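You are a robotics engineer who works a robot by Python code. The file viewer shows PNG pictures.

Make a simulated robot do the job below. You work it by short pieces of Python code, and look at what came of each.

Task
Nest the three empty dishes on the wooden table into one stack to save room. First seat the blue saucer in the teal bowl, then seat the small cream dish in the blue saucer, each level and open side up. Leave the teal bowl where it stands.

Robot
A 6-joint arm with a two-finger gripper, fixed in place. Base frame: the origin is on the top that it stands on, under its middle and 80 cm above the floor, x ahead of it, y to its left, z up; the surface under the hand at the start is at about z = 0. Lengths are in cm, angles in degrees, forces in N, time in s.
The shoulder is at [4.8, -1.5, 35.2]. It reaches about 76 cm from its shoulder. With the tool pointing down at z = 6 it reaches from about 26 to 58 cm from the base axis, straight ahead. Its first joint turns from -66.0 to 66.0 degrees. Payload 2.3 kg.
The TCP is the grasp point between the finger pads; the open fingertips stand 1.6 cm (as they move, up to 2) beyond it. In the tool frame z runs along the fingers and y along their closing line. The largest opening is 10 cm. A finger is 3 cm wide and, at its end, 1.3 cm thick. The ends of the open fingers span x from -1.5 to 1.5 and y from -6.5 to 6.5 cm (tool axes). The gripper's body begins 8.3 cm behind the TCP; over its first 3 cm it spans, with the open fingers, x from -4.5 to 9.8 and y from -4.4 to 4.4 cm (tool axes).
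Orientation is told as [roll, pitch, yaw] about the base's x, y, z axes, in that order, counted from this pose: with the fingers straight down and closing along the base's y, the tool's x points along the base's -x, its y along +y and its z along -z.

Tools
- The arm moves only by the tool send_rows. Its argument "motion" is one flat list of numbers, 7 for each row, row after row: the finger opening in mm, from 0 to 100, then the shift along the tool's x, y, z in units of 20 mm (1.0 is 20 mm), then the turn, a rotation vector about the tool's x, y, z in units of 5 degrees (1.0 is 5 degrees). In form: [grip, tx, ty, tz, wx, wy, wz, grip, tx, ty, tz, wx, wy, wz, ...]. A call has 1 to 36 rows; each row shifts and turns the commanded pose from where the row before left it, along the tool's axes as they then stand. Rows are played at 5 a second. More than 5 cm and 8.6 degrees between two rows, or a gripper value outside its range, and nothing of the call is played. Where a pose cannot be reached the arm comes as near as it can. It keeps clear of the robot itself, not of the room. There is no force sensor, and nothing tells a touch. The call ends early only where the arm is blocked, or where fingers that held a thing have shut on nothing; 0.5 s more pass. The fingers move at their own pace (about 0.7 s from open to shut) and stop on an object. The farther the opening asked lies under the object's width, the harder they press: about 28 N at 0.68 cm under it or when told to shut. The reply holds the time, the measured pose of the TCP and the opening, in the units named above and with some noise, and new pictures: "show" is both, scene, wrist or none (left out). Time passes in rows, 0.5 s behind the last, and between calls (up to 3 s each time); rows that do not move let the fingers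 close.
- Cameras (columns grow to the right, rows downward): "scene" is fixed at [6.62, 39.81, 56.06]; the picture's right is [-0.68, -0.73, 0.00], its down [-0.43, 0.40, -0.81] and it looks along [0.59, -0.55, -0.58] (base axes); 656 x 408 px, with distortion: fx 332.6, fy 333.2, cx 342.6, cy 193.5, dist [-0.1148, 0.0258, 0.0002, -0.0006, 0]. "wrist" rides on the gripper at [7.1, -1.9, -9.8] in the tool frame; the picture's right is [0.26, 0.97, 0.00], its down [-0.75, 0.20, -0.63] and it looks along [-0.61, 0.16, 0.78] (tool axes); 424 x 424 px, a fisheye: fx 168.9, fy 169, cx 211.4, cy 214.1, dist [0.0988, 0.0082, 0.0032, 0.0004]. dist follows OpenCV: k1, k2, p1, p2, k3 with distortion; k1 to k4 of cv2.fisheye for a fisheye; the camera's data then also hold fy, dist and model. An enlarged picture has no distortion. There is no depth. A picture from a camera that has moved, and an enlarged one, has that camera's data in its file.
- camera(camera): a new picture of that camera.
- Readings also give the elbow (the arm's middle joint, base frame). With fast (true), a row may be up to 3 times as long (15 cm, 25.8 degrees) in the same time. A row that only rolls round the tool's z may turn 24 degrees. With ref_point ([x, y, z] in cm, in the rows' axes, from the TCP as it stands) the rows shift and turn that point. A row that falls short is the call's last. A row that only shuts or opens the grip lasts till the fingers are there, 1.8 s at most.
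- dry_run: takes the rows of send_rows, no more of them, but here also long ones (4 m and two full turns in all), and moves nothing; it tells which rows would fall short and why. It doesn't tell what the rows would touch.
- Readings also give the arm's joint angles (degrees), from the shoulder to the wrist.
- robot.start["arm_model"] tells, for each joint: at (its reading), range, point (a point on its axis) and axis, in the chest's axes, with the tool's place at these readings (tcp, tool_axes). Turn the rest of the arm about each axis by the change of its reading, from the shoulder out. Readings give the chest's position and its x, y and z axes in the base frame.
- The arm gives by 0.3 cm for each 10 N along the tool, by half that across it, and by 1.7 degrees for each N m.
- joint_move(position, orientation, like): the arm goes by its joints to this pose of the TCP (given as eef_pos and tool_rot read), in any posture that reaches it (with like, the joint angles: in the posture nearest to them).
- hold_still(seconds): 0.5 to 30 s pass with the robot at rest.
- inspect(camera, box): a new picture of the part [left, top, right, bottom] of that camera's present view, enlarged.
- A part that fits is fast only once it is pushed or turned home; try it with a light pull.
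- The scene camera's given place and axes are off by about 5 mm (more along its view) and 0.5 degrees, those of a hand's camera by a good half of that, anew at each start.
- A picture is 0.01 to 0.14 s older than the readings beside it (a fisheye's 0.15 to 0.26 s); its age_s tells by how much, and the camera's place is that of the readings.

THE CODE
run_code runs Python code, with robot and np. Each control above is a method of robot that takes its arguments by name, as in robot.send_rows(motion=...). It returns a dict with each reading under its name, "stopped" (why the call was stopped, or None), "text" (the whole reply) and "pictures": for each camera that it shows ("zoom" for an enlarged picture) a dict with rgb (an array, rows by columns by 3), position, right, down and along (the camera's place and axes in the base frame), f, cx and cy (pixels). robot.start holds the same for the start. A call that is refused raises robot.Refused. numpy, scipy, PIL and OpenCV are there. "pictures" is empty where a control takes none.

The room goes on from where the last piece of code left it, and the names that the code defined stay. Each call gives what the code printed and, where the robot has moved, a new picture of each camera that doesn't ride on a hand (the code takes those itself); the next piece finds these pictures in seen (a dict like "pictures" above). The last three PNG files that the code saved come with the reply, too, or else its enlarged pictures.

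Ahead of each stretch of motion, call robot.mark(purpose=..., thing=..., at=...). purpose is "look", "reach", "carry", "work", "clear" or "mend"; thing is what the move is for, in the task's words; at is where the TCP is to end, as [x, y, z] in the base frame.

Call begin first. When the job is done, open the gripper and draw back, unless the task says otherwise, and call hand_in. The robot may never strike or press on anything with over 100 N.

Request:
begin()

```text
The code runs in /workdir/runs/start0.
clock: 0.0
eef_pos: [37.93, -11.82, 31.73]
tool_rot: [0.1, 0.1, 0.0]
finger_gap: 10.0
joint angles: [17.2, 18.9, 0.0, 99.7, 0.0, 61.3, -17.2]
elbow: [16.18, -5.17, 62.69]
chest position: [-0.18, 0.14, 35.21]
chest axes: [[1.0, -0.0002, 0.0], [0.0002, 1.0, 0.0], [0.0, 0.0, 1.0]]
at 0 s; pictures: scene
```

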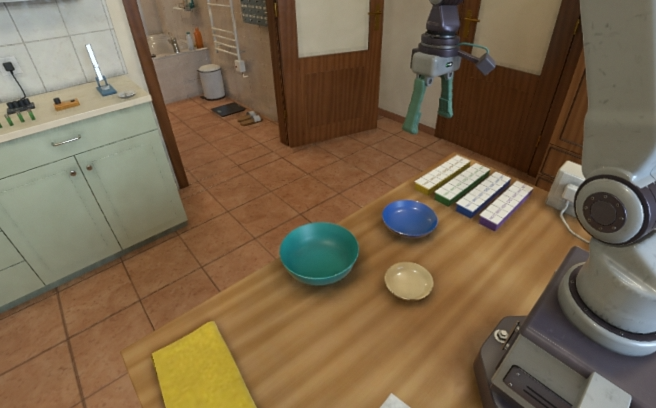

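```python
print(robot.start.keys())
print(robot.start['text'])
print(robot.start['arm_model'])
from PIL import Image
s=robot.camera(camera='scene'); w=robot.camera(camera='wrist')
print({k:v for k,v in s['pictures']['scene'].items() if k!='rgb'})
print({k:v for k,v in w['pictures']['wrist'].items() if k!='rgb'})
z=robot.inspect(camera='scene',box=[265,180,455,320])
print({k:v for k,v in z['pictures']['zoom'].items() if k!='rgb'}, z['pictures']['zoom']['rgb'].shape)
Image.fromarray(z['pictures']['zoom']['rgb']).save('z.png')
Image.fromarray(w['pictures']['wrist']['rgb']).resize((848,848),Image.LANCZOS).save('w.png')
```

```text
dict_keys(['stopped', 'text', 'clock', 'eef_pos', 'tool_rot', 'finger_gap', 'joint angles', 'elbow', 'chest position', 'chest axes', 'pictures', 'arm_model'])
clock: 0.0
eef_pos: [37.93, -11.82, 31.73]
tool_rot: [0.1, 0.1, 0.0]
finger_gap: 10.0
joint angles: [17.2, 18.9, 0.0, 99.7, 0.0, 61.3, -17.2]
elbow: [16.18, -5.17, 62.69]
chest position: [-0.18, 0.14, 35.21]
chest axes: [[1.0, -0.0002, 0.0], [0.0002, 1.0, 0.0], [0.0, 0.0, 1.0]]
{'at': [17.24, 18.88, 0.0, 99.73, -0.03, 61.33, -17.22], 'range': [[-64.0, 64.0], [-84.0, 118.0], [0.0, 0.0], [2.0, 147.0], [-164.0, 164.0], [-115.0, 115.0], [-172.0, 172.0]], 'point': [[0.0, 0.0, -11.2], [4.78, -1.48, 0.0], [7.53, -2.34, 8.43], [16.31, -5.06, 27.26], [24.02, -7.45, 25.83], [37.88, -11.75, 17.91], [37.88, -11.76, 11.61]], 'axis': [[0.0, 0.0, -1.0], [0.2963, 0.9551, 0.0], [0.0, 0.0, 0.0], [0.2963, 0.9551, 0.0], [0.8385, -0.2602, -0.4789], [0.2961, 0.9552, -0.0004], [0.0008, -0.0007, -1.0]], 'slides': [False, False, False, False, False, False, False], 'tcp': [37.89, -11.77, -3.39], 'tool_axes': [[-1.0, 0.0001, -0.0008], [0.0001, 1.0, -0.0007], [0.0008, -0.0007, -1.0]]}
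{'position': array([ 6.62, 39.81, 56.06]), 'right': array([-0.6835, -0.7299,  0.    ]), 'down': array([-0.4263,  0.3992, -0.8117]), 'along': array([ 0.5925, -0.5548, -0.584 ]), 'f': 332.6, 'cx': 342.6, 'cy': 193.5, 'fy': 333.2, 'dist': array([-0.1148,  0.0258,  0.0002, -0.0006,  0.    ]), 'model': 'radial', 'age_s': 0.044}
{'position': array([ 30.9 , -13.62,  41.55]), 'right': array([-2.581e-01,  9.662e-01, -8.000e-04]), 'down': array([0.7507, 0.2011, 0.6293]), 'along': array([ 0.6081,  0.1617, -0.7773]), 'f': 168.9, 'cx': 211.4, 'cy': 214.1, 'fy': 169.0, 'dist': array([0.0988, 0.0082, 0.0032, 0.0004]), 'model': 'fisheye', 'age_s': 0.194}
{'position': array([ 6.62, 39.81, 56.06]), 'right': array([-0.6835, -0.7299,  0.    ]), 'down': array([-0.4263,  0.3992, -0.8117]), 'along': array([ 0.5925, -0.5548, -0.584 ]), 'f': 952.0, 'cx': 275.6, 'cy': 39.1, 'age_s': 0.044} (412, 656, 3)
at 0 s; pictures: z.png, w.png
```

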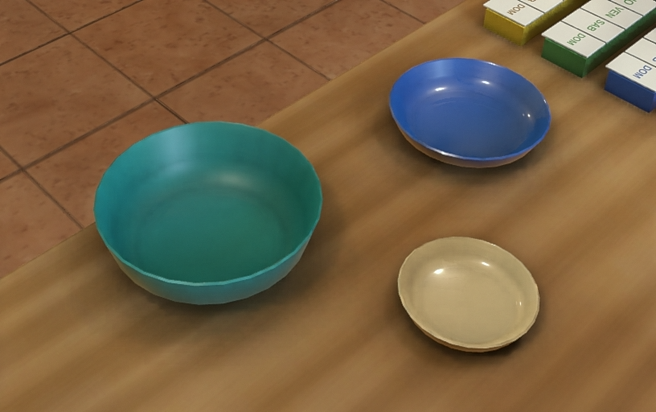

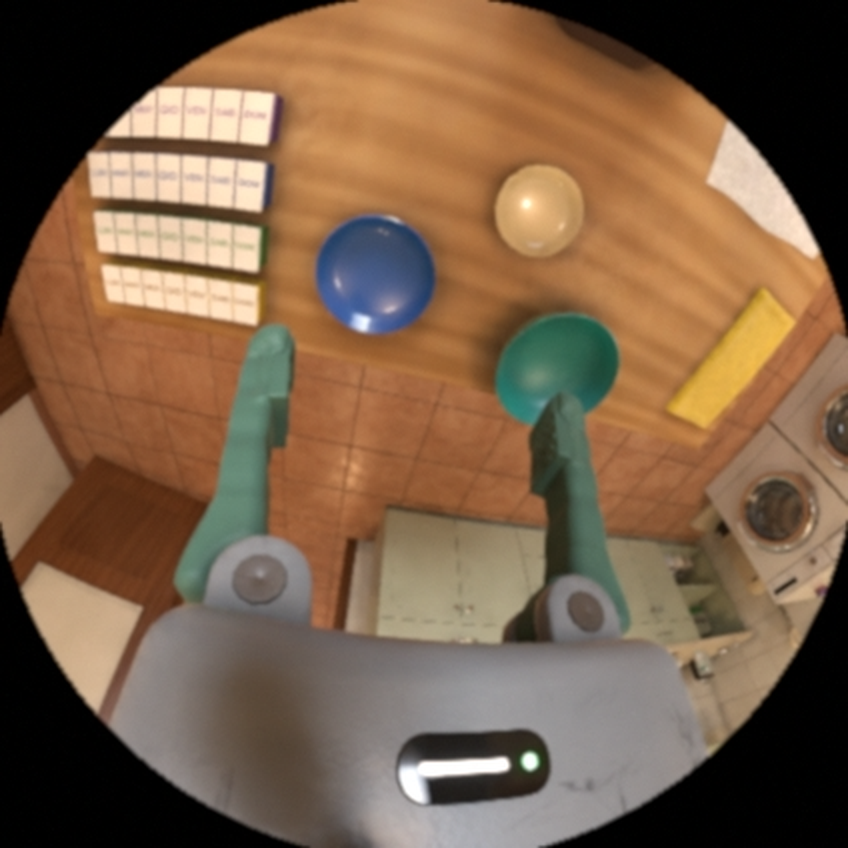

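```python
Z={}
for n,b in dict(teal=[268,205,372,300],blue=[372,185,448,255],cream=[375,250,445,315]).items():
    Z['s',n]=robot.inspect(camera='scene',box=b)['pictures']['zoom']
    Image.fromarray(Z['s',n]['rgb']).save(f's_{n}.png')
    print(n,Z['s',n]['rgb'].shape,{k:v for k,v in Z['s',n].items() if k!='rgb'})
```

```text
teal (412, 656, 3) {'position': array([ 6.62, 39.81, 56.06]), 'right': array([-0.6835, -0.7299,  0.    ]), 'down': array([-0.4263,  0.3992, -0.8117]), 'along': array([ 0.5925, -0.5548, -0.584 ]), 'f': 1415.6, 'cx': 426.1, 'cy': -48.9, 'age_s': 0.044}
blue (412, 656, 3) {'position': array([ 6.62, 39.81, 56.06]), 'right': array([-0.6835, -0.7299,  0.    ]), 'down': array([-0.4263,  0.3992, -0.8117]), 'along': array([ 0.5925, -0.5548, -0.584 ]), 'f': 1931.1, 'cx': -68.6, 'cy': 49.7, 'age_s': 0.044}
cream (412, 656, 3) {'position': array([ 6.62, 39.81, 56.06]), 'right': array([-0.6835, -0.7299,  0.    ]), 'down': array([-0.4263,  0.3992, -0.8117]), 'along': array([ 0.5925, -0.5548, -0.584 ]), 'f': 2016.1, 'cx': -89.6, 'cy': -343.4, 'age_s': 0.044}
at 0 s; pictures: s_teal.png, s_blue.png, s_cream.png
```

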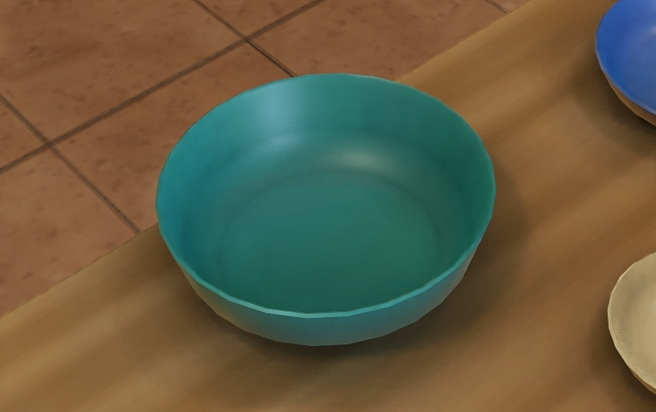

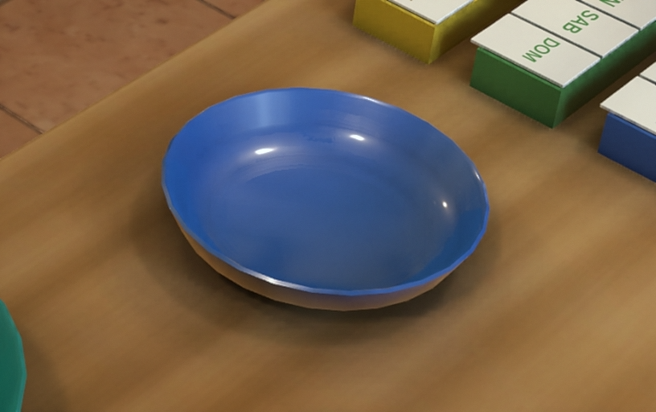

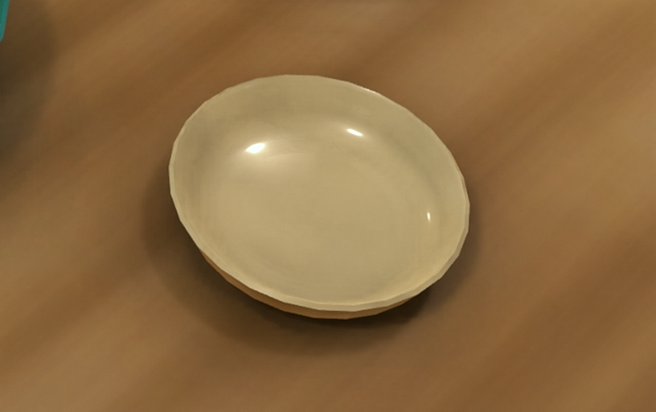

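```python
for n,b in dict(teal=[238,146,320,222],blue=[148,98,228,176],cream=[235,70,305,140]).items():
    Z['w',n]=robot.inspect(camera='wrist',box=b)['pictures']['zoom']
    Image.fromarray(Z['w',n]['rgb']).save(f'w_{n}.png')
    print(n,Z['w',n]['rgb'].shape,{k:v for k,v in Z['w',n].items() if k!='rgb'})
```

```text
teal (424, 424, 3) {'position': array([ 30.9 , -13.62,  41.55]), 'right': array([-2.581e-01,  9.662e-01, -8.000e-04]), 'down': array([0.7507, 0.2011, 0.6293]), 'along': array([ 0.6081,  0.1617, -0.7773]), 'f': 724.7, 'cx': -114.8, 'cy': 361.9, 'age_s': 0.194}
blue (424, 424, 3) {'position': array([ 30.9 , -13.62,  41.55]), 'right': array([-2.581e-01,  9.662e-01, -8.000e-04]), 'down': array([0.7507, 0.2011, 0.6293]), 'along': array([ 0.6081,  0.1617, -0.7773]), 'f': 739.2, 'cx': 332.9, 'cy': 592.8, 'age_s': 0.194}
cream (424, 424, 3) {'position': array([ 30.9 , -13.62,  41.55]), 'right': array([-2.581e-01,  9.662e-01, -8.000e-04]), 'down': array([0.7507, 0.2011, 0.6293]), 'along': array([ 0.6081,  0.1617, -0.7773]), 'f': 640.4, 'cx': -69.1, 'cy': 719.1, 'age_s': 0.194}
at 0 s; pictures: w_teal.png, w_blue.png, w_cream.png
```

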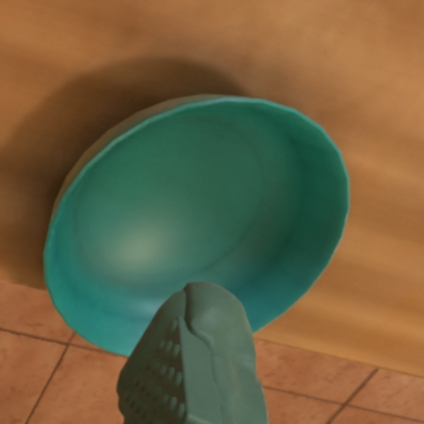

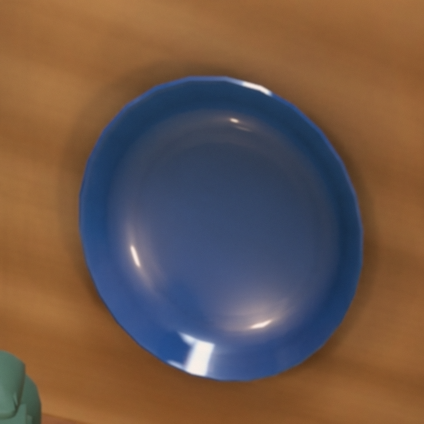

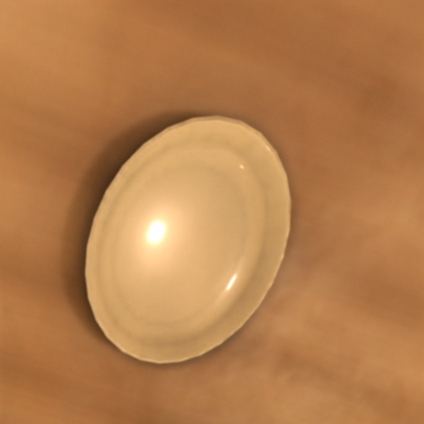

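```python
from scipy.optimize import least_squares
import cv2
def ray(c,uv):
    uv=np.atleast_2d(np.array(uv,float))
    d=np.outer((uv[:,0]-c['cx'])/c['f'],c['right'])+np.outer((uv[:,1]-c['cy'])/c['f'],c['down'])+c['along']
    return d/np.linalg.norm(d,axis=1)[:,None]
def onz(c,uv,z):
    d=ray(c,uv); p=np.array(c['position'])
    return p+d*((z-p[2])/d[:,2])[:,None]
def proj(c,P):
    P=np.atleast_2d(P)-c['position']
    z=P@c['along']
    return np.c_[c['cx']+c['f']*(P@c['right'])/z,c['cy']+c['f']*(P@c['down'])/z]
pts={
('s','teal'):[(156,205),(162,168),(191,127),(240,94),(296,77),(335,73),(397,82),(440,102),(470,127),(491,163),(495,192),(489,222),(471,252),(441,279),(400,301),(352,314),(302,317),(255,310),(214,293),(182,268),(161,236)],
('s','blue'):[(162,175),(170,143),(190,120),(222,101),(260,91),(305,88),(345,92),(385,103),(425,121),(457,145),(478,173),(489,205),(485,235),(465,260),(437,279),(398,291),(352,295),(300,289),(252,275),(212,255),(182,227),(167,200)],
('s','cream'):[(169,172),(175,141),(190,117),(220,93),(255,79),(295,75),(335,79),(375,91),(410,112),(440,140),(460,170),(469,205),(466,235),(452,263),(427,287),(395,303),(355,311),(315,309),(275,298),(238,280),(205,253),(182,222),(171,195)],
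('w','teal'):[(44,265),(49,232),(63,197),(88,163),(122,135),(160,113),(200,100),(232,97),(265,100),(298,112),(323,130),(340,157),(349,190),(346,225),(330,262),(300,297),(265,325),(120,355),(90,342),(65,321),(48,291)],
('w','blue'):[(79,210),(85,170),(103,130),(128,104),(158,85),(192,76),(228,77),(270,90),(305,114),(333,148),(353,188),(363,235),(360,280),(344,320),(318,350),(283,372),(245,380),(205,378),(165,363),(130,336),(103,300),(85,256)],
('w','cream'):[(85,270),(89,235),(103,197),(125,164),(153,137),(185,121),(215,116),(243,122),(266,139),(282,165),(290,200),(288,238),(275,277),(251,315),(222,343),(190,359),(160,363),(132,356),(108,337),(92,307)]}
fit={}
for n in ['teal','blue','cream']:
    def res(p,keys):
        r=[]
        for k in keys:
            P=onz(Z[k,n],pts[k,n],p[2]); r+=list(np.hypot(P[:,0]-p[0],P[:,1]-p[1])-p[3])
        return np.array(r)
    P=onz(Z['s',n],pts['s',n],3).mean(0)
    o=least_squares(res,[P[0],P[1],3,6],args=(['s','w'],))
    fit[n]=o.x
    print(n,o.x.round(2),np.std(o.fun).round(3))
    for k in 'sw':
        for z in [o.x[2]-1,o.x[2],o.x[2]+1]:
            q=least_squares(lambda p:res([p[0],p[1],z,p[2]],[k]),o.x[[0,1,3]])
            print('   ',k,round(z,2),q.x.round(2),np.std(q.fun).round(3))
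```

```text
teal [46.82  8.72  5.2   8.42] 0.208
    s 4.2 [47.88  8.18  8.61] 0.031
    s 5.2 [47.09  8.79  8.44] 0.03
    s 6.2 [46.29  9.4   8.27] 0.029
    w 4.2 [46.94  9.21  8.57] 0.042
    w 5.2 [46.51  8.6   8.34] 0.04
    w 6.2 [46.08  7.99  8.11] 0.039
blue [ 41.7  -16.33   2.83   6.91] 0.113
    s 1.83 [ 42.5  -17.33   7.06] 0.033
    s 2.83 [ 41.84 -16.27   6.93] 0.033
    s 3.83 [ 41.18 -15.22   6.8 ] 0.032
    w 1.83 [ 41.83 -16.45   7.05] 0.031
    w 2.83 [ 41.56 -16.38   6.87] 0.03
    w 3.83 [ 41.28 -16.31   6.69] 0.029
cream [29.71 -0.78  1.99  4.96] 0.126
    s 0.99 [30.29 -1.47  5.06] 0.015
    s 1.99 [29.86 -0.72  4.97] 0.015
    s 2.99 [29.43  0.03  4.88] 0.014
    w 0.99 [29.5  -0.54  5.06] 0.018
    w 1.99 [29.53 -0.86  4.94] 0.017
    w 2.99 [29.57 -1.18  4.81] 0.017
at 0 s; pictures: none, as the robot has not moved
```

```python
def up(img,box,k,name,gamma=1):
    im=Image.fromarray(img).crop(box); im=im.resize((im.width*k,im.height*k),Image.BICUBIC)
    a=(np.array(im)/255.)**gamma*255
    Image.fromarray(a.astype(np.uint8)).save(name)
Z['s','teal2']=robot.inspect(camera='scene',box=[272,218,368,290])['pictures']['zoom']
up(Z['s','teal2']['rgb'],(60,0,600,412),2,'a.png',0.7)
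up(Z['s','blue']['rgb'],(140,70,510,340),3,'b.png',0.7)
Z['s','grip']=robot.inspect(camera='scene',box=[385,60,480,140])['pictures']['zoom']
up(Z['s','grip']['rgb'],(100,0,560,412),2,'c.png',0.7)
```

```text
at 0 s; pictures: a.png, b.png, c.png
```

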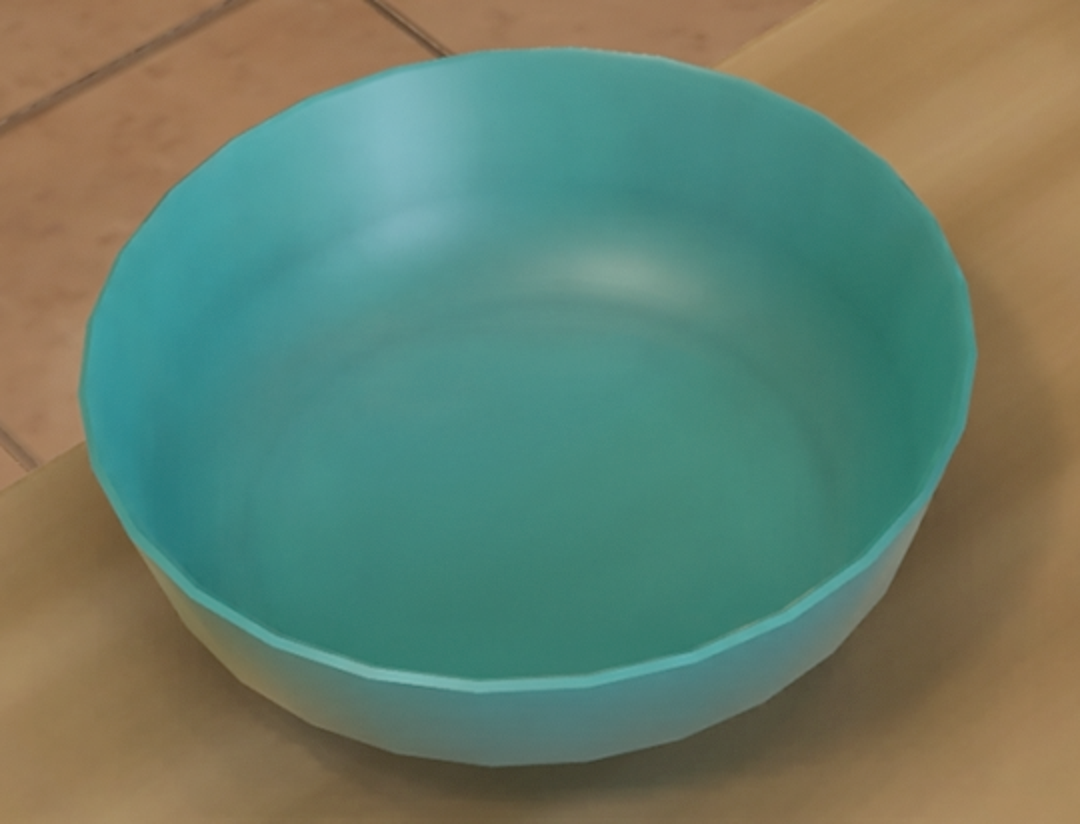

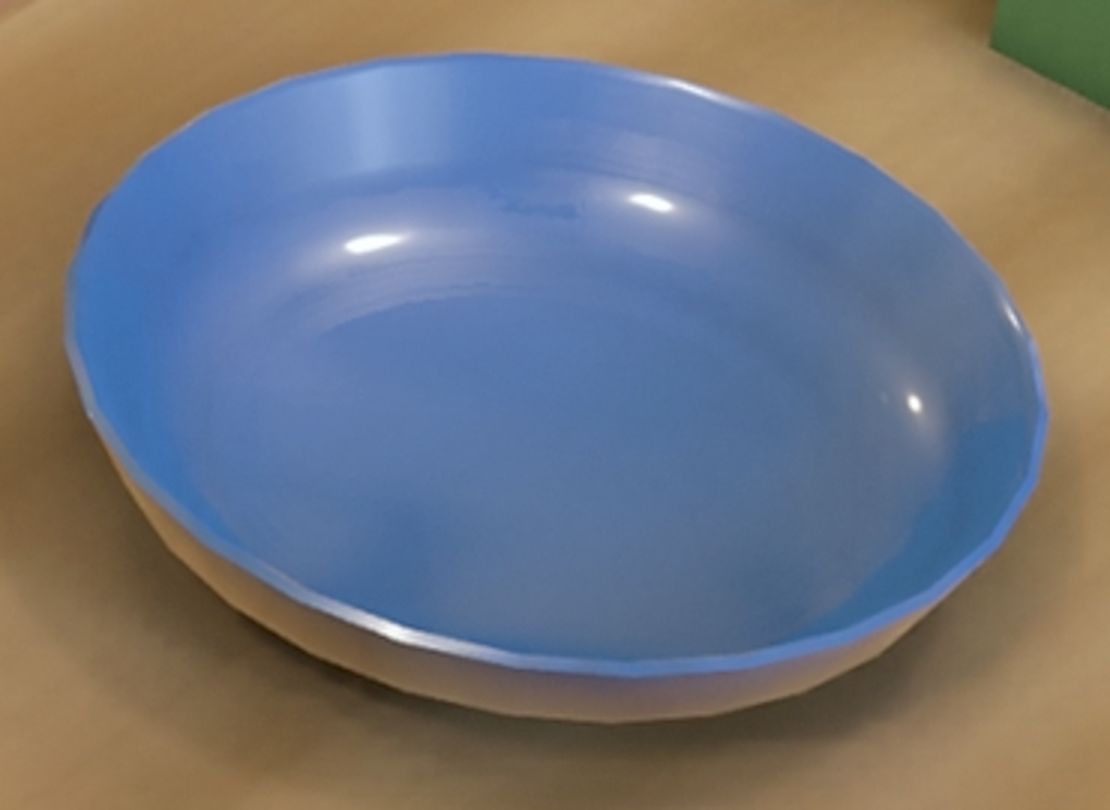

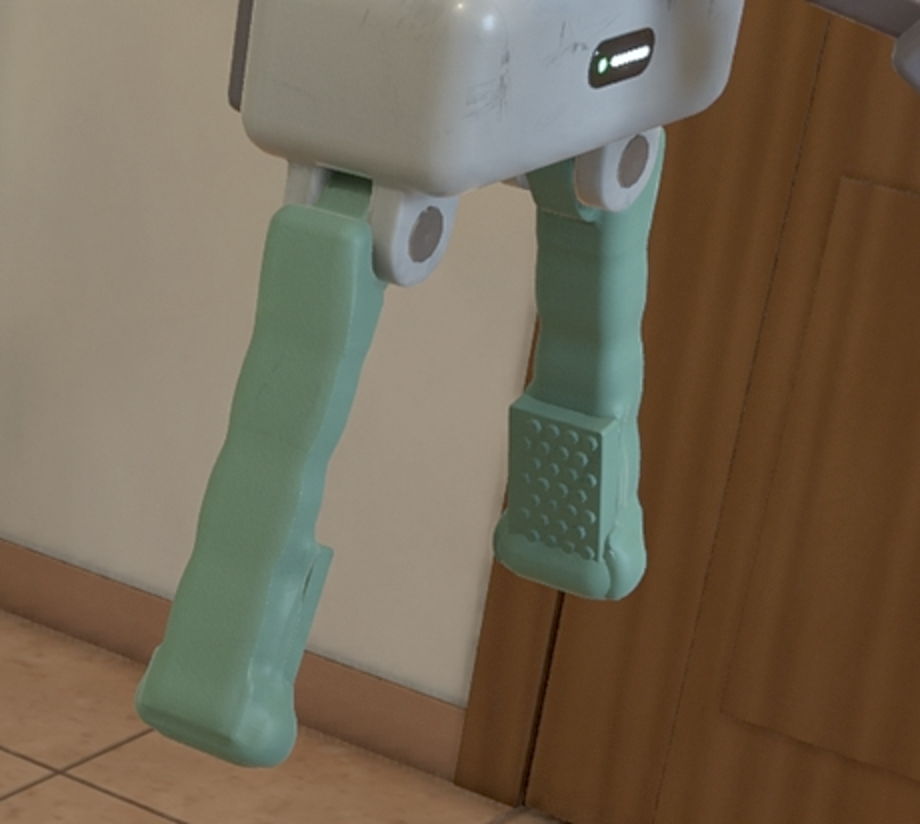

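```python
def fitring(c,uv,cen,z0=2):
    f=lambda p:np.hypot(*(onz(c,uv,p[0])[:,:2]-cen).T)-p[1]
    o=least_squares(f,[z0,6]); return o.x.round(2),np.std(o.fun).round(3)
A=lambda L:[((x+.5)/2-.5+60,(y+.5)/2-.5) for x,y in L]
B=lambda L:[((x+.5)/3-.5+140,(y+.5)/3-.5+70) for x,y in L]
c=Z['s','teal2']
print('teal rim',fitring(c,A([(79,390),(88,320),(170,190),(305,98),(470,49),(560,47),(720,70),(862,150),(948,245),(977,355),(965,428),(933,492),(90,463)]),[47.09,8.79],5))
print('teal knee out',fitring(c,A([(186,625),(240,682),(312,724),(398,753),(492,767),(590,762),(682,740),(765,702),(835,652),(886,590)]),[47.09,8.79]))
print('teal floor',fitring(c,A([(245,520),(262,450),(330,372),(420,322),(540,302),(650,315),(750,360),(815,430),(838,500)]),[47.09,8.79]))
print('teal knee in',fitring(c,A([(165,450),(200,350),(290,255),(400,205),(540,190),(700,215),(830,290),(890,380)]),[47.09,8.79]))
c=Z['s','blue']
print('blue rim',fitring(c,B([(66,335),(70,265),(140,160),(282,80),(470,52),(660,75),(850,150),(985,262),(1032,335),(1049,412),(1040,480),(1003,545)]),[41.84,-16.27],3))
print('blue knee out',fitring(c,B([(168,550),(228,604),(310,655),(405,692),(510,714),(615,723),(715,714),(805,692),(878,656)]),[41.84,-16.27]))
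print('blue knee in',fitring(c,B([(160,340),(220,235),(330,180),(420,165),(720,200),(880,310),(955,430),(920,530)]),[41.84,-16.27]))
c=Z['s','cream']
print('cream knee out',fitring(c,[(207,262),(227,281),(252,297),(280,310),(312,317),(345,319),(377,314),(403,304)],[29.86,-.72],1))
for n,b in dict(f1=[70,150,175,320],f2=[235,185,335,335]).items():
    Z['w',n]=robot.inspect(camera='wrist',box=b)['pictures']['zoom']
    up(Z['w',n]['rgb'],(0,0,424,424),2,n+'.png',0.7)
up(Z['s','cream']['rgb'],(140,60,510,340),3,'b.png',1)
```

```text
teal rim (array([5.22, 8.46]), np.float64(0.059))
teal knee out (array([2.18, 7.61]), np.float64(0.018))
teal floor (array([0.46, 5.86]), np.float64(0.046))
teal knee in (array([2.55, 7.12]), np.float64(0.123))
blue rim (array([2.84, 6.95]), np.float64(0.026))
blue knee out (array([1.41, 6.32]), np.float64(0.023))
blue knee in (array([1.85, 5.65]), np.float64(0.09))
cream knee out (array([1.02, 4.57]), np.float64(0.008))
at 0 s; pictures: f1.png, f2.png, b.png
```

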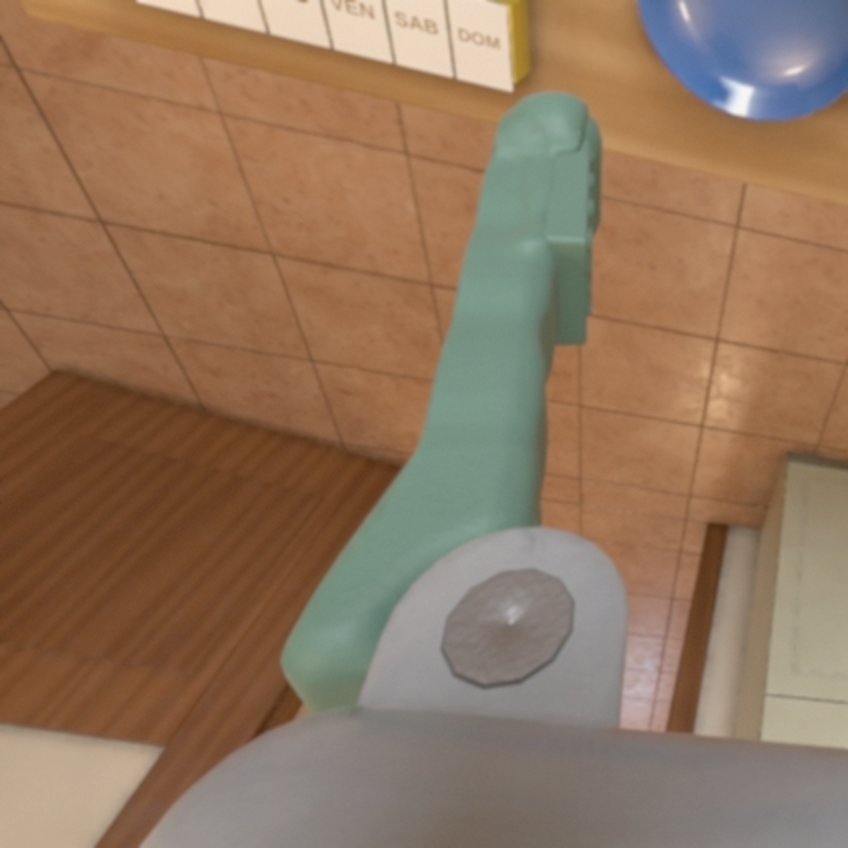

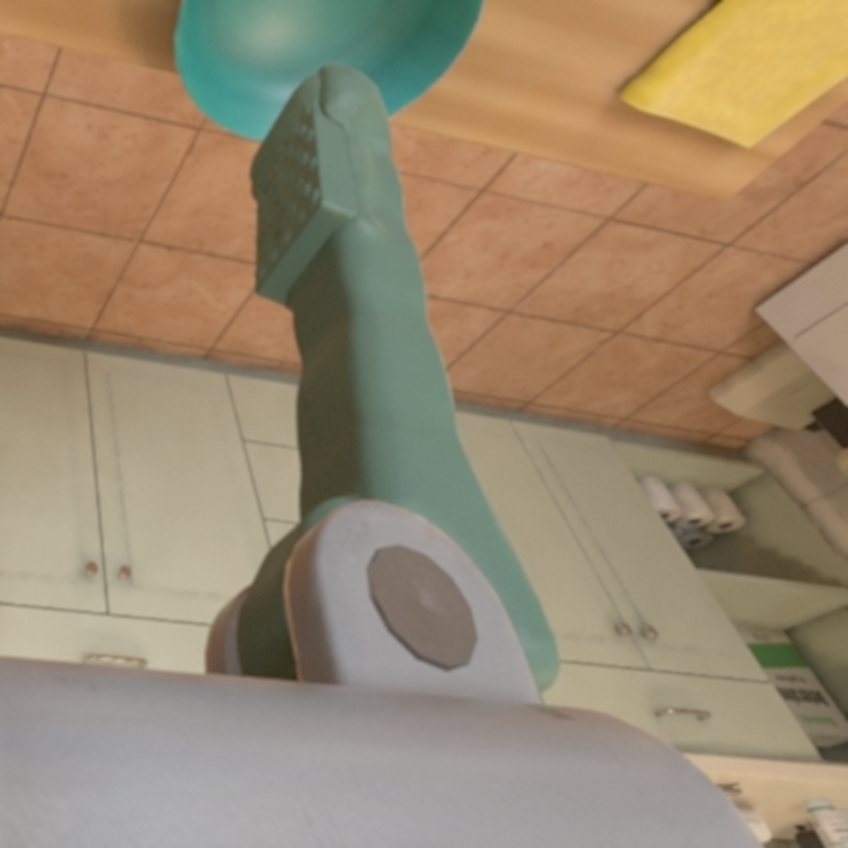

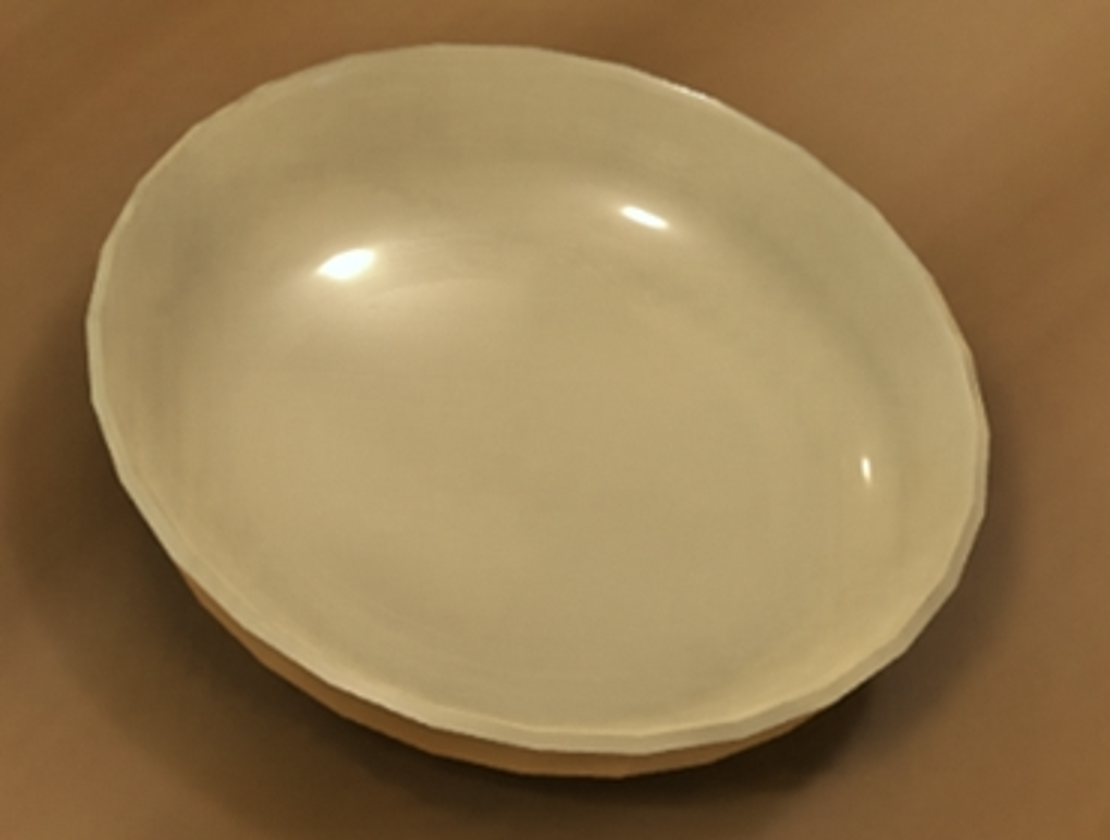

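```python
from scipy.spatial.transform import Rotation as Rot
R0=np.diag([-1.,1,-1])
def Rt(rpy): return Rot.from_euler('xyz',rpy,degrees=True).as_matrix()@R0
tcp=np.array(robot.start['eef_pos']);Rs=Rt(robot.start['tool_rot'])
def ontool(c,uv,x):
    d=ray(c,uv)@Rs; p=(np.array(c['position'])-tcp)@Rs
    return p+d*((x-p[0])/d[:,0])[:,None]
def tri(c1,u1,c2,u2):
    d1=ray(c1,u1)[0];d2=ray(c2,u2)[0]
    t=np.linalg.lstsq(np.c_[d1,-d2],c2['position']-c1['position'],rcond=None)[0]
    return c1['position']+t[0]*d1,c2['position']+t[1]*d2
H=lambda L:(np.array(L)+.5)/2-.5
G=lambda L:(np.array(L)+.5)/2-.5+[100,0]
for nm,k,u,v in [('pivot-','f1',(508,627),(634,160)),('pivot+','f2',(424,605),(426,234)),('pad top near -','f1',(586,240),(603,432)),('pad top far -','f1',(584,343),(511,406)),('pad top near +','f2',(324,206),(333,548))]:
    a,b=tri(Z['w',k],H(u),Z['s','grip'],G(v)); print(nm,((a-tcp)@Rs).round(2),((b-tcp)@Rs).round(2))
print('pad -',ontool(Z['w','f1'],H([(586,240),(588,135),(548,236)]),1.1).round(2),ontool(Z['w','f1'],H([(584,343)]),-1.1).round(2))
print('pad +',ontool(Z['w','f2'],H([(324,206),(316,105),(355,213)]),1.1).round(2),ontool(Z['w','f2'],H([(257,291)]),-1.1).round(2))
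print('out -',ontool(Z['w','f1'],H([(585,105),(555,92),(520,102),(497,135),(482,180),(455,295),(420,445),(283,655)]),1.2).round(2))
print('out +',ontool(Z['w','f2'],H([(320,75),(335,65),(365,75),(385,110),(400,180),(425,290),(460,440),(555,650)]),1.2).round(2))
```

```text
pivot- [ 1.26 -3.13 -7.44] [ 1.14 -3.16 -7.75]
pivot+ [ 1.29  3.3  -7.41] [ 1.13  3.28 -7.75]
pad top near - [ 1.31 -4.16 -2.32] [ 1.05 -4.09 -2.5 ]
pad top far - [-0.8  -4.22 -2.22] [-1.04 -4.17 -2.45]
pad top near + [ 1.18  4.31 -2.19] [ 0.91  4.36 -2.44]
pad - [[ 1.1  -4.25 -2.04]
 [ 1.1  -5.17  0.96]
 [ 1.1  -4.74 -2.14]] [[-1.1  -4.31 -1.92]]
pad + [[ 1.1   4.39 -2.09]
 [ 1.1   5.23  0.68]
 [ 1.1   4.88 -2.1 ]] [[-1.1   4.51 -1.85]]
out - [[ 1.2  -5.51  1.87]
 [ 1.2  -6.13  2.09]
 [ 1.2  -6.48  1.38]
 [ 1.2  -6.33  0.08]
 [ 1.2  -5.98 -1.27]
 [ 1.2  -5.21 -3.76]
 [ 1.2  -4.56 -5.87]
 [ 1.2  -4.55 -7.78]]
out + [[ 1.2   5.58  1.61]
 [ 1.2   6.09  2.15]
 [ 1.2   6.69  2.05]
 [ 1.2   6.61  0.89]
 [ 1.2   5.98 -1.18]
 [ 1.2   5.27 -3.52]
 [ 1.2   4.63 -5.69]
 [ 1.2   4.54 -7.6 ]]
at 0 s; pictures: none, as the robot has not moved
```

```python
from scipy.spatial.transform import Slerp
from scipy.interpolate import PchipInterpolator
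cmd=dict(p=np.array([37.9,-11.8,31.75]),R=Rt([0.05,0.05,0]),g=100.)
def rows_from(poses):
    p,R=cmd['p'],cmd['R'];m=[]
    for (q,S,g) in poses:
        m+=[float(g)]+list(R.T@(q-p)/2)+list(np.degrees(Rot.from_matrix(R.T@S).as_rotvec())/5)
        p,R=q,S
    return [float(x) for x in m]
def play(poses,show='none'):
    m=rows_from(poses)
    r=robot.send_rows(motion=m,show=show)
    cmd['p'],cmd['R'],cmd['g']=poses[-1]
    print(r['text']); print('cmd',cmd['p'].round(2),Rot.from_matrix(cmd['R']@R0).as_euler('xyz',degrees=True).round(1),'stopped',r['stopped'])
    return r
ease=lambda t:t*t*(3-2*t)
def bez(ctrl,R1,g1,n,rot=(0,1),gr=(0,1)):
    C=[cmd['p']]+[np.array(c,float) for c in ctrl]; sl=Slerp([0,1],Rot.from_matrix([cmd['R'],R1]));out=[]
    for i in range(1,n+1):
        t=ease(i/n); Q=list(C)
        while len(Q)>1: Q=[a*(1-t)+b*t for a,b in zip(Q[:-1],Q[1:])]
        tr=ease(np.clip((i/n-rot[0])/(rot[1]-rot[0]),0,1)); tg=np.clip((i/n-gr[0])/(gr[1]-gr[0]),0,1)
        out.append((Q[0],sl(tr).as_matrix(),cmd['g']+(g1-cmd['g'])*tg))
    return out
yaw=-20; u=np.array([np.sin(np.radians(yaw)),-np.cos(np.radians(yaw)),0])
Rg=Rt([26,0,yaw])
pinch=np.array([41.6,-16.35,2.0])+u*6.42
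tg=pinch-Rg[:,2]*1.0
hov=tg-Rg[:,2]*5.5
print(tg,hov)
P=bez([cmd['p']+[0.5,-8,-4],hov-Rg[:,2]*7,hov],Rg,20,14,rot=(0,.85),gr=(0,.7))
m=np.array(rows_from(P)).reshape(-1,7);print(m.round(2))
print(robot.dry_run(motion=list(m.ravel()))['text'])
```

```text
[ 39.25429892 -22.79476076   2.89879405] [ 38.42967422 -25.06039848   7.8421613 ]
[[ 9.184e+01 -1.000e-02 -1.800e-01  9.000e-02 -1.000e-01 -2.000e-02
   8.000e-02]
 [ 8.367e+01 -3.000e-02 -4.900e-01  2.800e-01 -2.800e-01 -5.000e-02
   2.200e-01]
 [ 7.551e+01 -4.000e-02 -7.600e-01  4.900e-01 -4.300e-01 -8.000e-02
   3.300e-01]
 [ 6.735e+01 -6.000e-02 -9.900e-01  7.300e-01 -5.400e-01 -1.000e-01
   4.100e-01]
 [ 5.918e+01 -7.000e-02 -1.150e+00  9.500e-01 -6.100e-01 -1.100e-01
   4.600e-01]
 [ 5.102e+01 -1.000e-01 -1.240e+00  1.120e+00 -6.400e-01 -1.100e-01
   4.900e-01]
 [ 4.286e+01 -1.100e-01 -1.240e+00  1.220e+00 -6.400e-01 -1.100e-01
   4.900e-01]
 [ 3.469e+01 -1.300e-01 -1.140e+00  1.240e+00 -6.000e-01 -1.100e-01
   4.600e-01]
 [ 2.653e+01 -1.200e-01 -9.400e-01  1.180e+00 -5.300e-01 -9.000e-02
   4.000e-01]
 [ 2.000e+01 -1.000e-01 -6.900e-01  1.060e+00 -4.200e-01 -7.000e-02
   3.200e-01]
 [ 2.000e+01 -6.000e-02 -4.200e-01  8.900e-01 -2.700e-01 -5.000e-02
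   2.000e-01]
 [ 2.000e+01 -3.000e-02 -2.000e-01  6.800e-01 -8.000e-02 -1.000e-02
   6.000e-02]
 [ 2.000e+01 -1.000e-02 -5.000e-02  4.400e-01  0.000e+00  0.000e+00
   0.000e+00]
 [ 2.000e+01 -0.000e+00 -0.000e+00  1.500e-01  0.000e+00  0.000e+00
   0.000e+00]]
every row is in reach
at 0 s; pictures: scene
```

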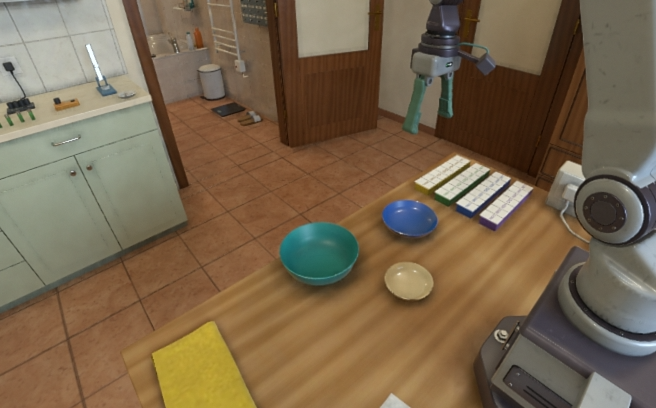

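```python
robot.mark(purpose='reach',thing='blue saucer',at=[float(x) for x in tg])
r=play(P)
def snap(tag,sbox,wbox=[60,60,364,364]):
    Z['w',tag]=robot.inspect(camera='wrist',box=wbox)['pictures']['zoom']
    Z['s',tag]=robot.inspect(camera='scene',box=sbox)['pictures']['zoom']
    rr=robot.camera(camera='wrist'); Z['W',tag]=rr['pictures']['wrist']
    up(Z['W',tag]['rgb'],(0,0,424,424),2,'a.png')
    up(Z['w',tag]['rgb'],(0,0,424,424),2,'b.png')
    up(Z['s',tag]['rgb'],(0,0,656,412),2,'c.png',0.8)
    return rr
RD={'h1':r}
rr=snap('h1',[365,165,475,245],[130,110,330,310])
```

```text
clock: 3.1
eef_pos: [38.43, -25.04, 8.03]
tool_rot: [25.7, -0.2, -19.8]
finger_gap: 1.98
joint angles: [43.8, 64.3, 0.0, 81.2, 31.4, 49.9, -47.7]
elbow: [23.93, -23.06, 45.63]
joints allow a turn about the tool's z of: [220.0, -120.0]
chest position: [-0.18, 0.14, 35.21]
chest axes: [[1.0, 0.0, 0.0], [0.0, 1.0, 0.0], [0.0, 0.0, 1.0]]
cmd [ 38.43 -25.06   7.84] [ 26.   0. -20.] stopped None
at 3 s; pictures: scene, a.png, b.png, c.png
```

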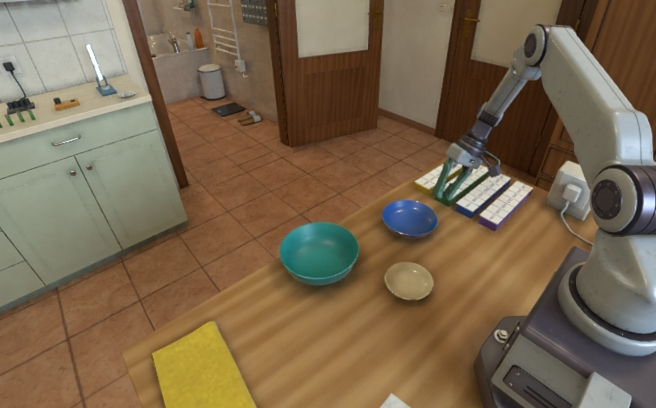

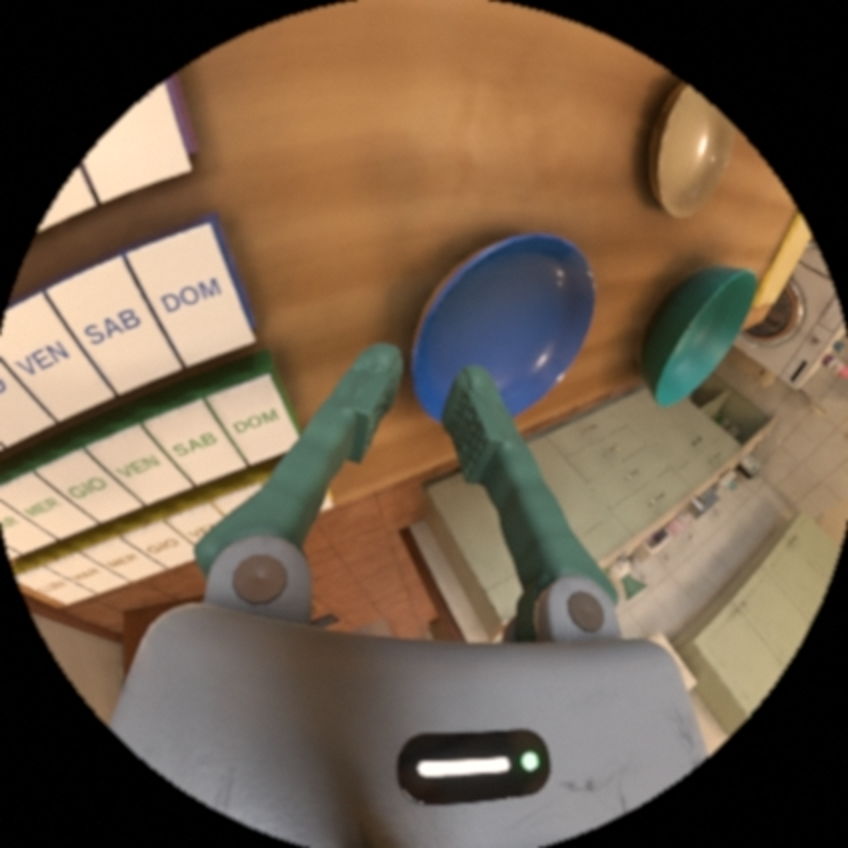

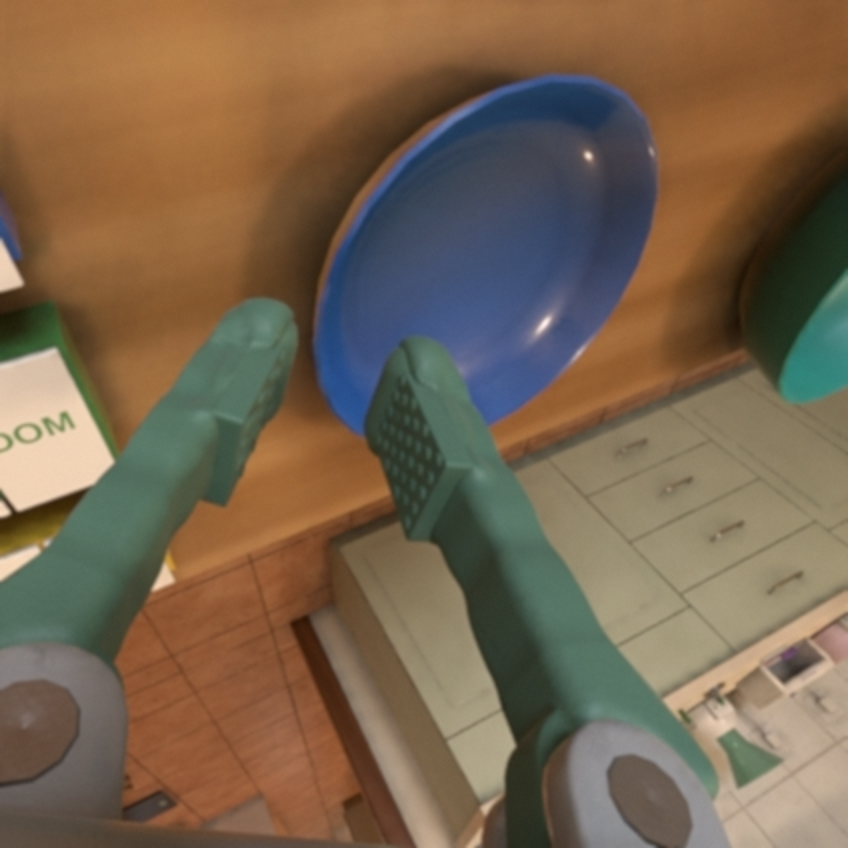

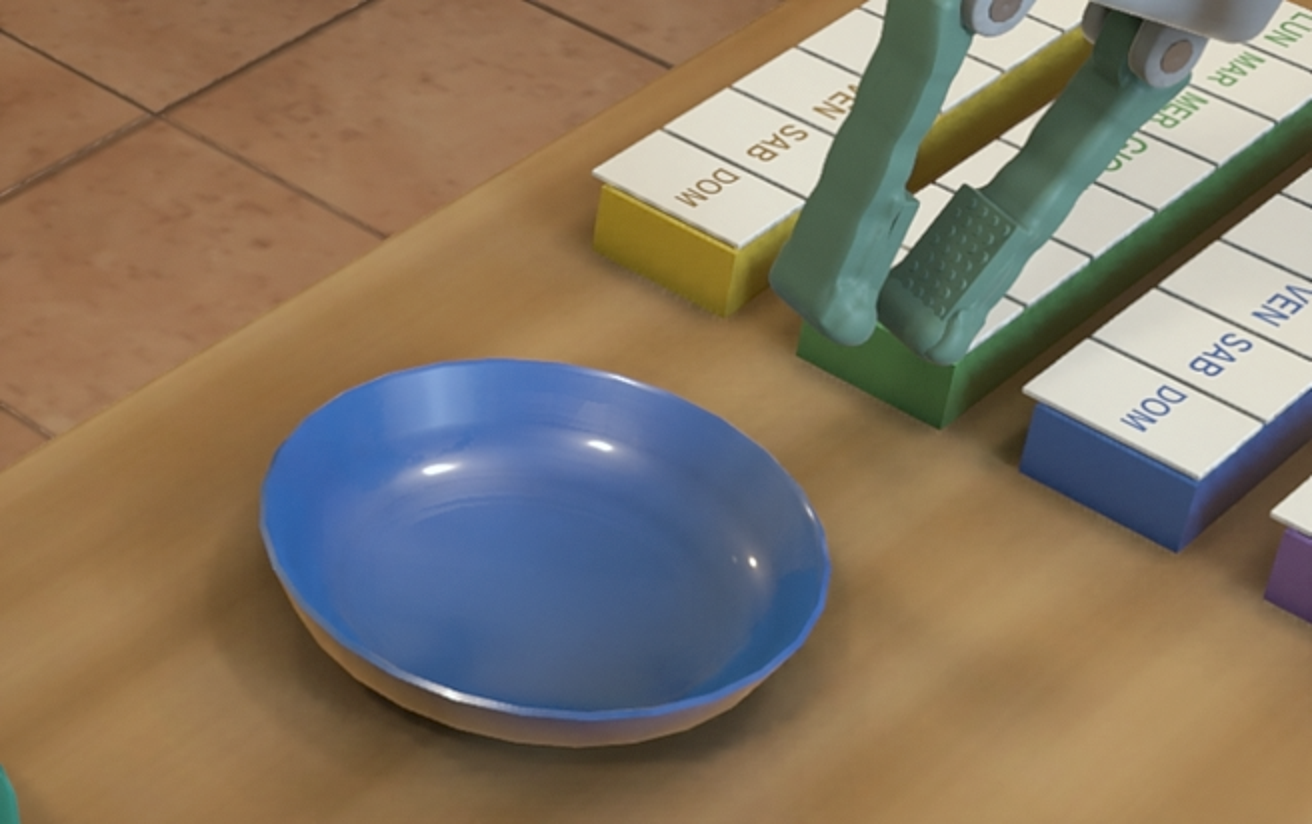

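```python
print(rr['text'])
for n,b in dict(teal=[312,124,388,212],cream=[315,35,378,118]).items():
    Z['w2',n]=robot.inspect(camera='wrist',box=b)['pictures']['zoom']
    up(Z['w2',n]['rgb'],(0,0,424,424),2,n+'.png',0.8)
    print({k:v for k,v in Z['w2',n].items() if k!='rgb'})
Z['w2','tips']=robot.inspect(camera='wrist',box=[160,155,270,250])['pictures']['zoom']
up(Z['w2','tips']['rgb'],(0,0,424,424),2,'c.png',0.8)
```

```text
taken
{'position': array([ 29.68, -28.28,  15.82]), 'right': array([0.0517, 0.9059, 0.4204]), 'down': array([ 0.6734, -0.3425,  0.6552]), 'along': array([ 0.7375,  0.2493, -0.6277]), 'f': 477.9, 'cx': -310.5, 'cy': 402.2, 'age_s': 0.191}
{'position': array([ 29.68, -28.28,  15.82]), 'right': array([0.0517, 0.9059, 0.4204]), 'down': array([ 0.6734, -0.3425,  0.6552]), 'along': array([ 0.7375,  0.2493, -0.6277]), 'f': 289.4, 'cx': -196.9, 'cy': 620.5, 'age_s': 0.191}
at 3 s; pictures: teal.png, cream.png, c.png
```

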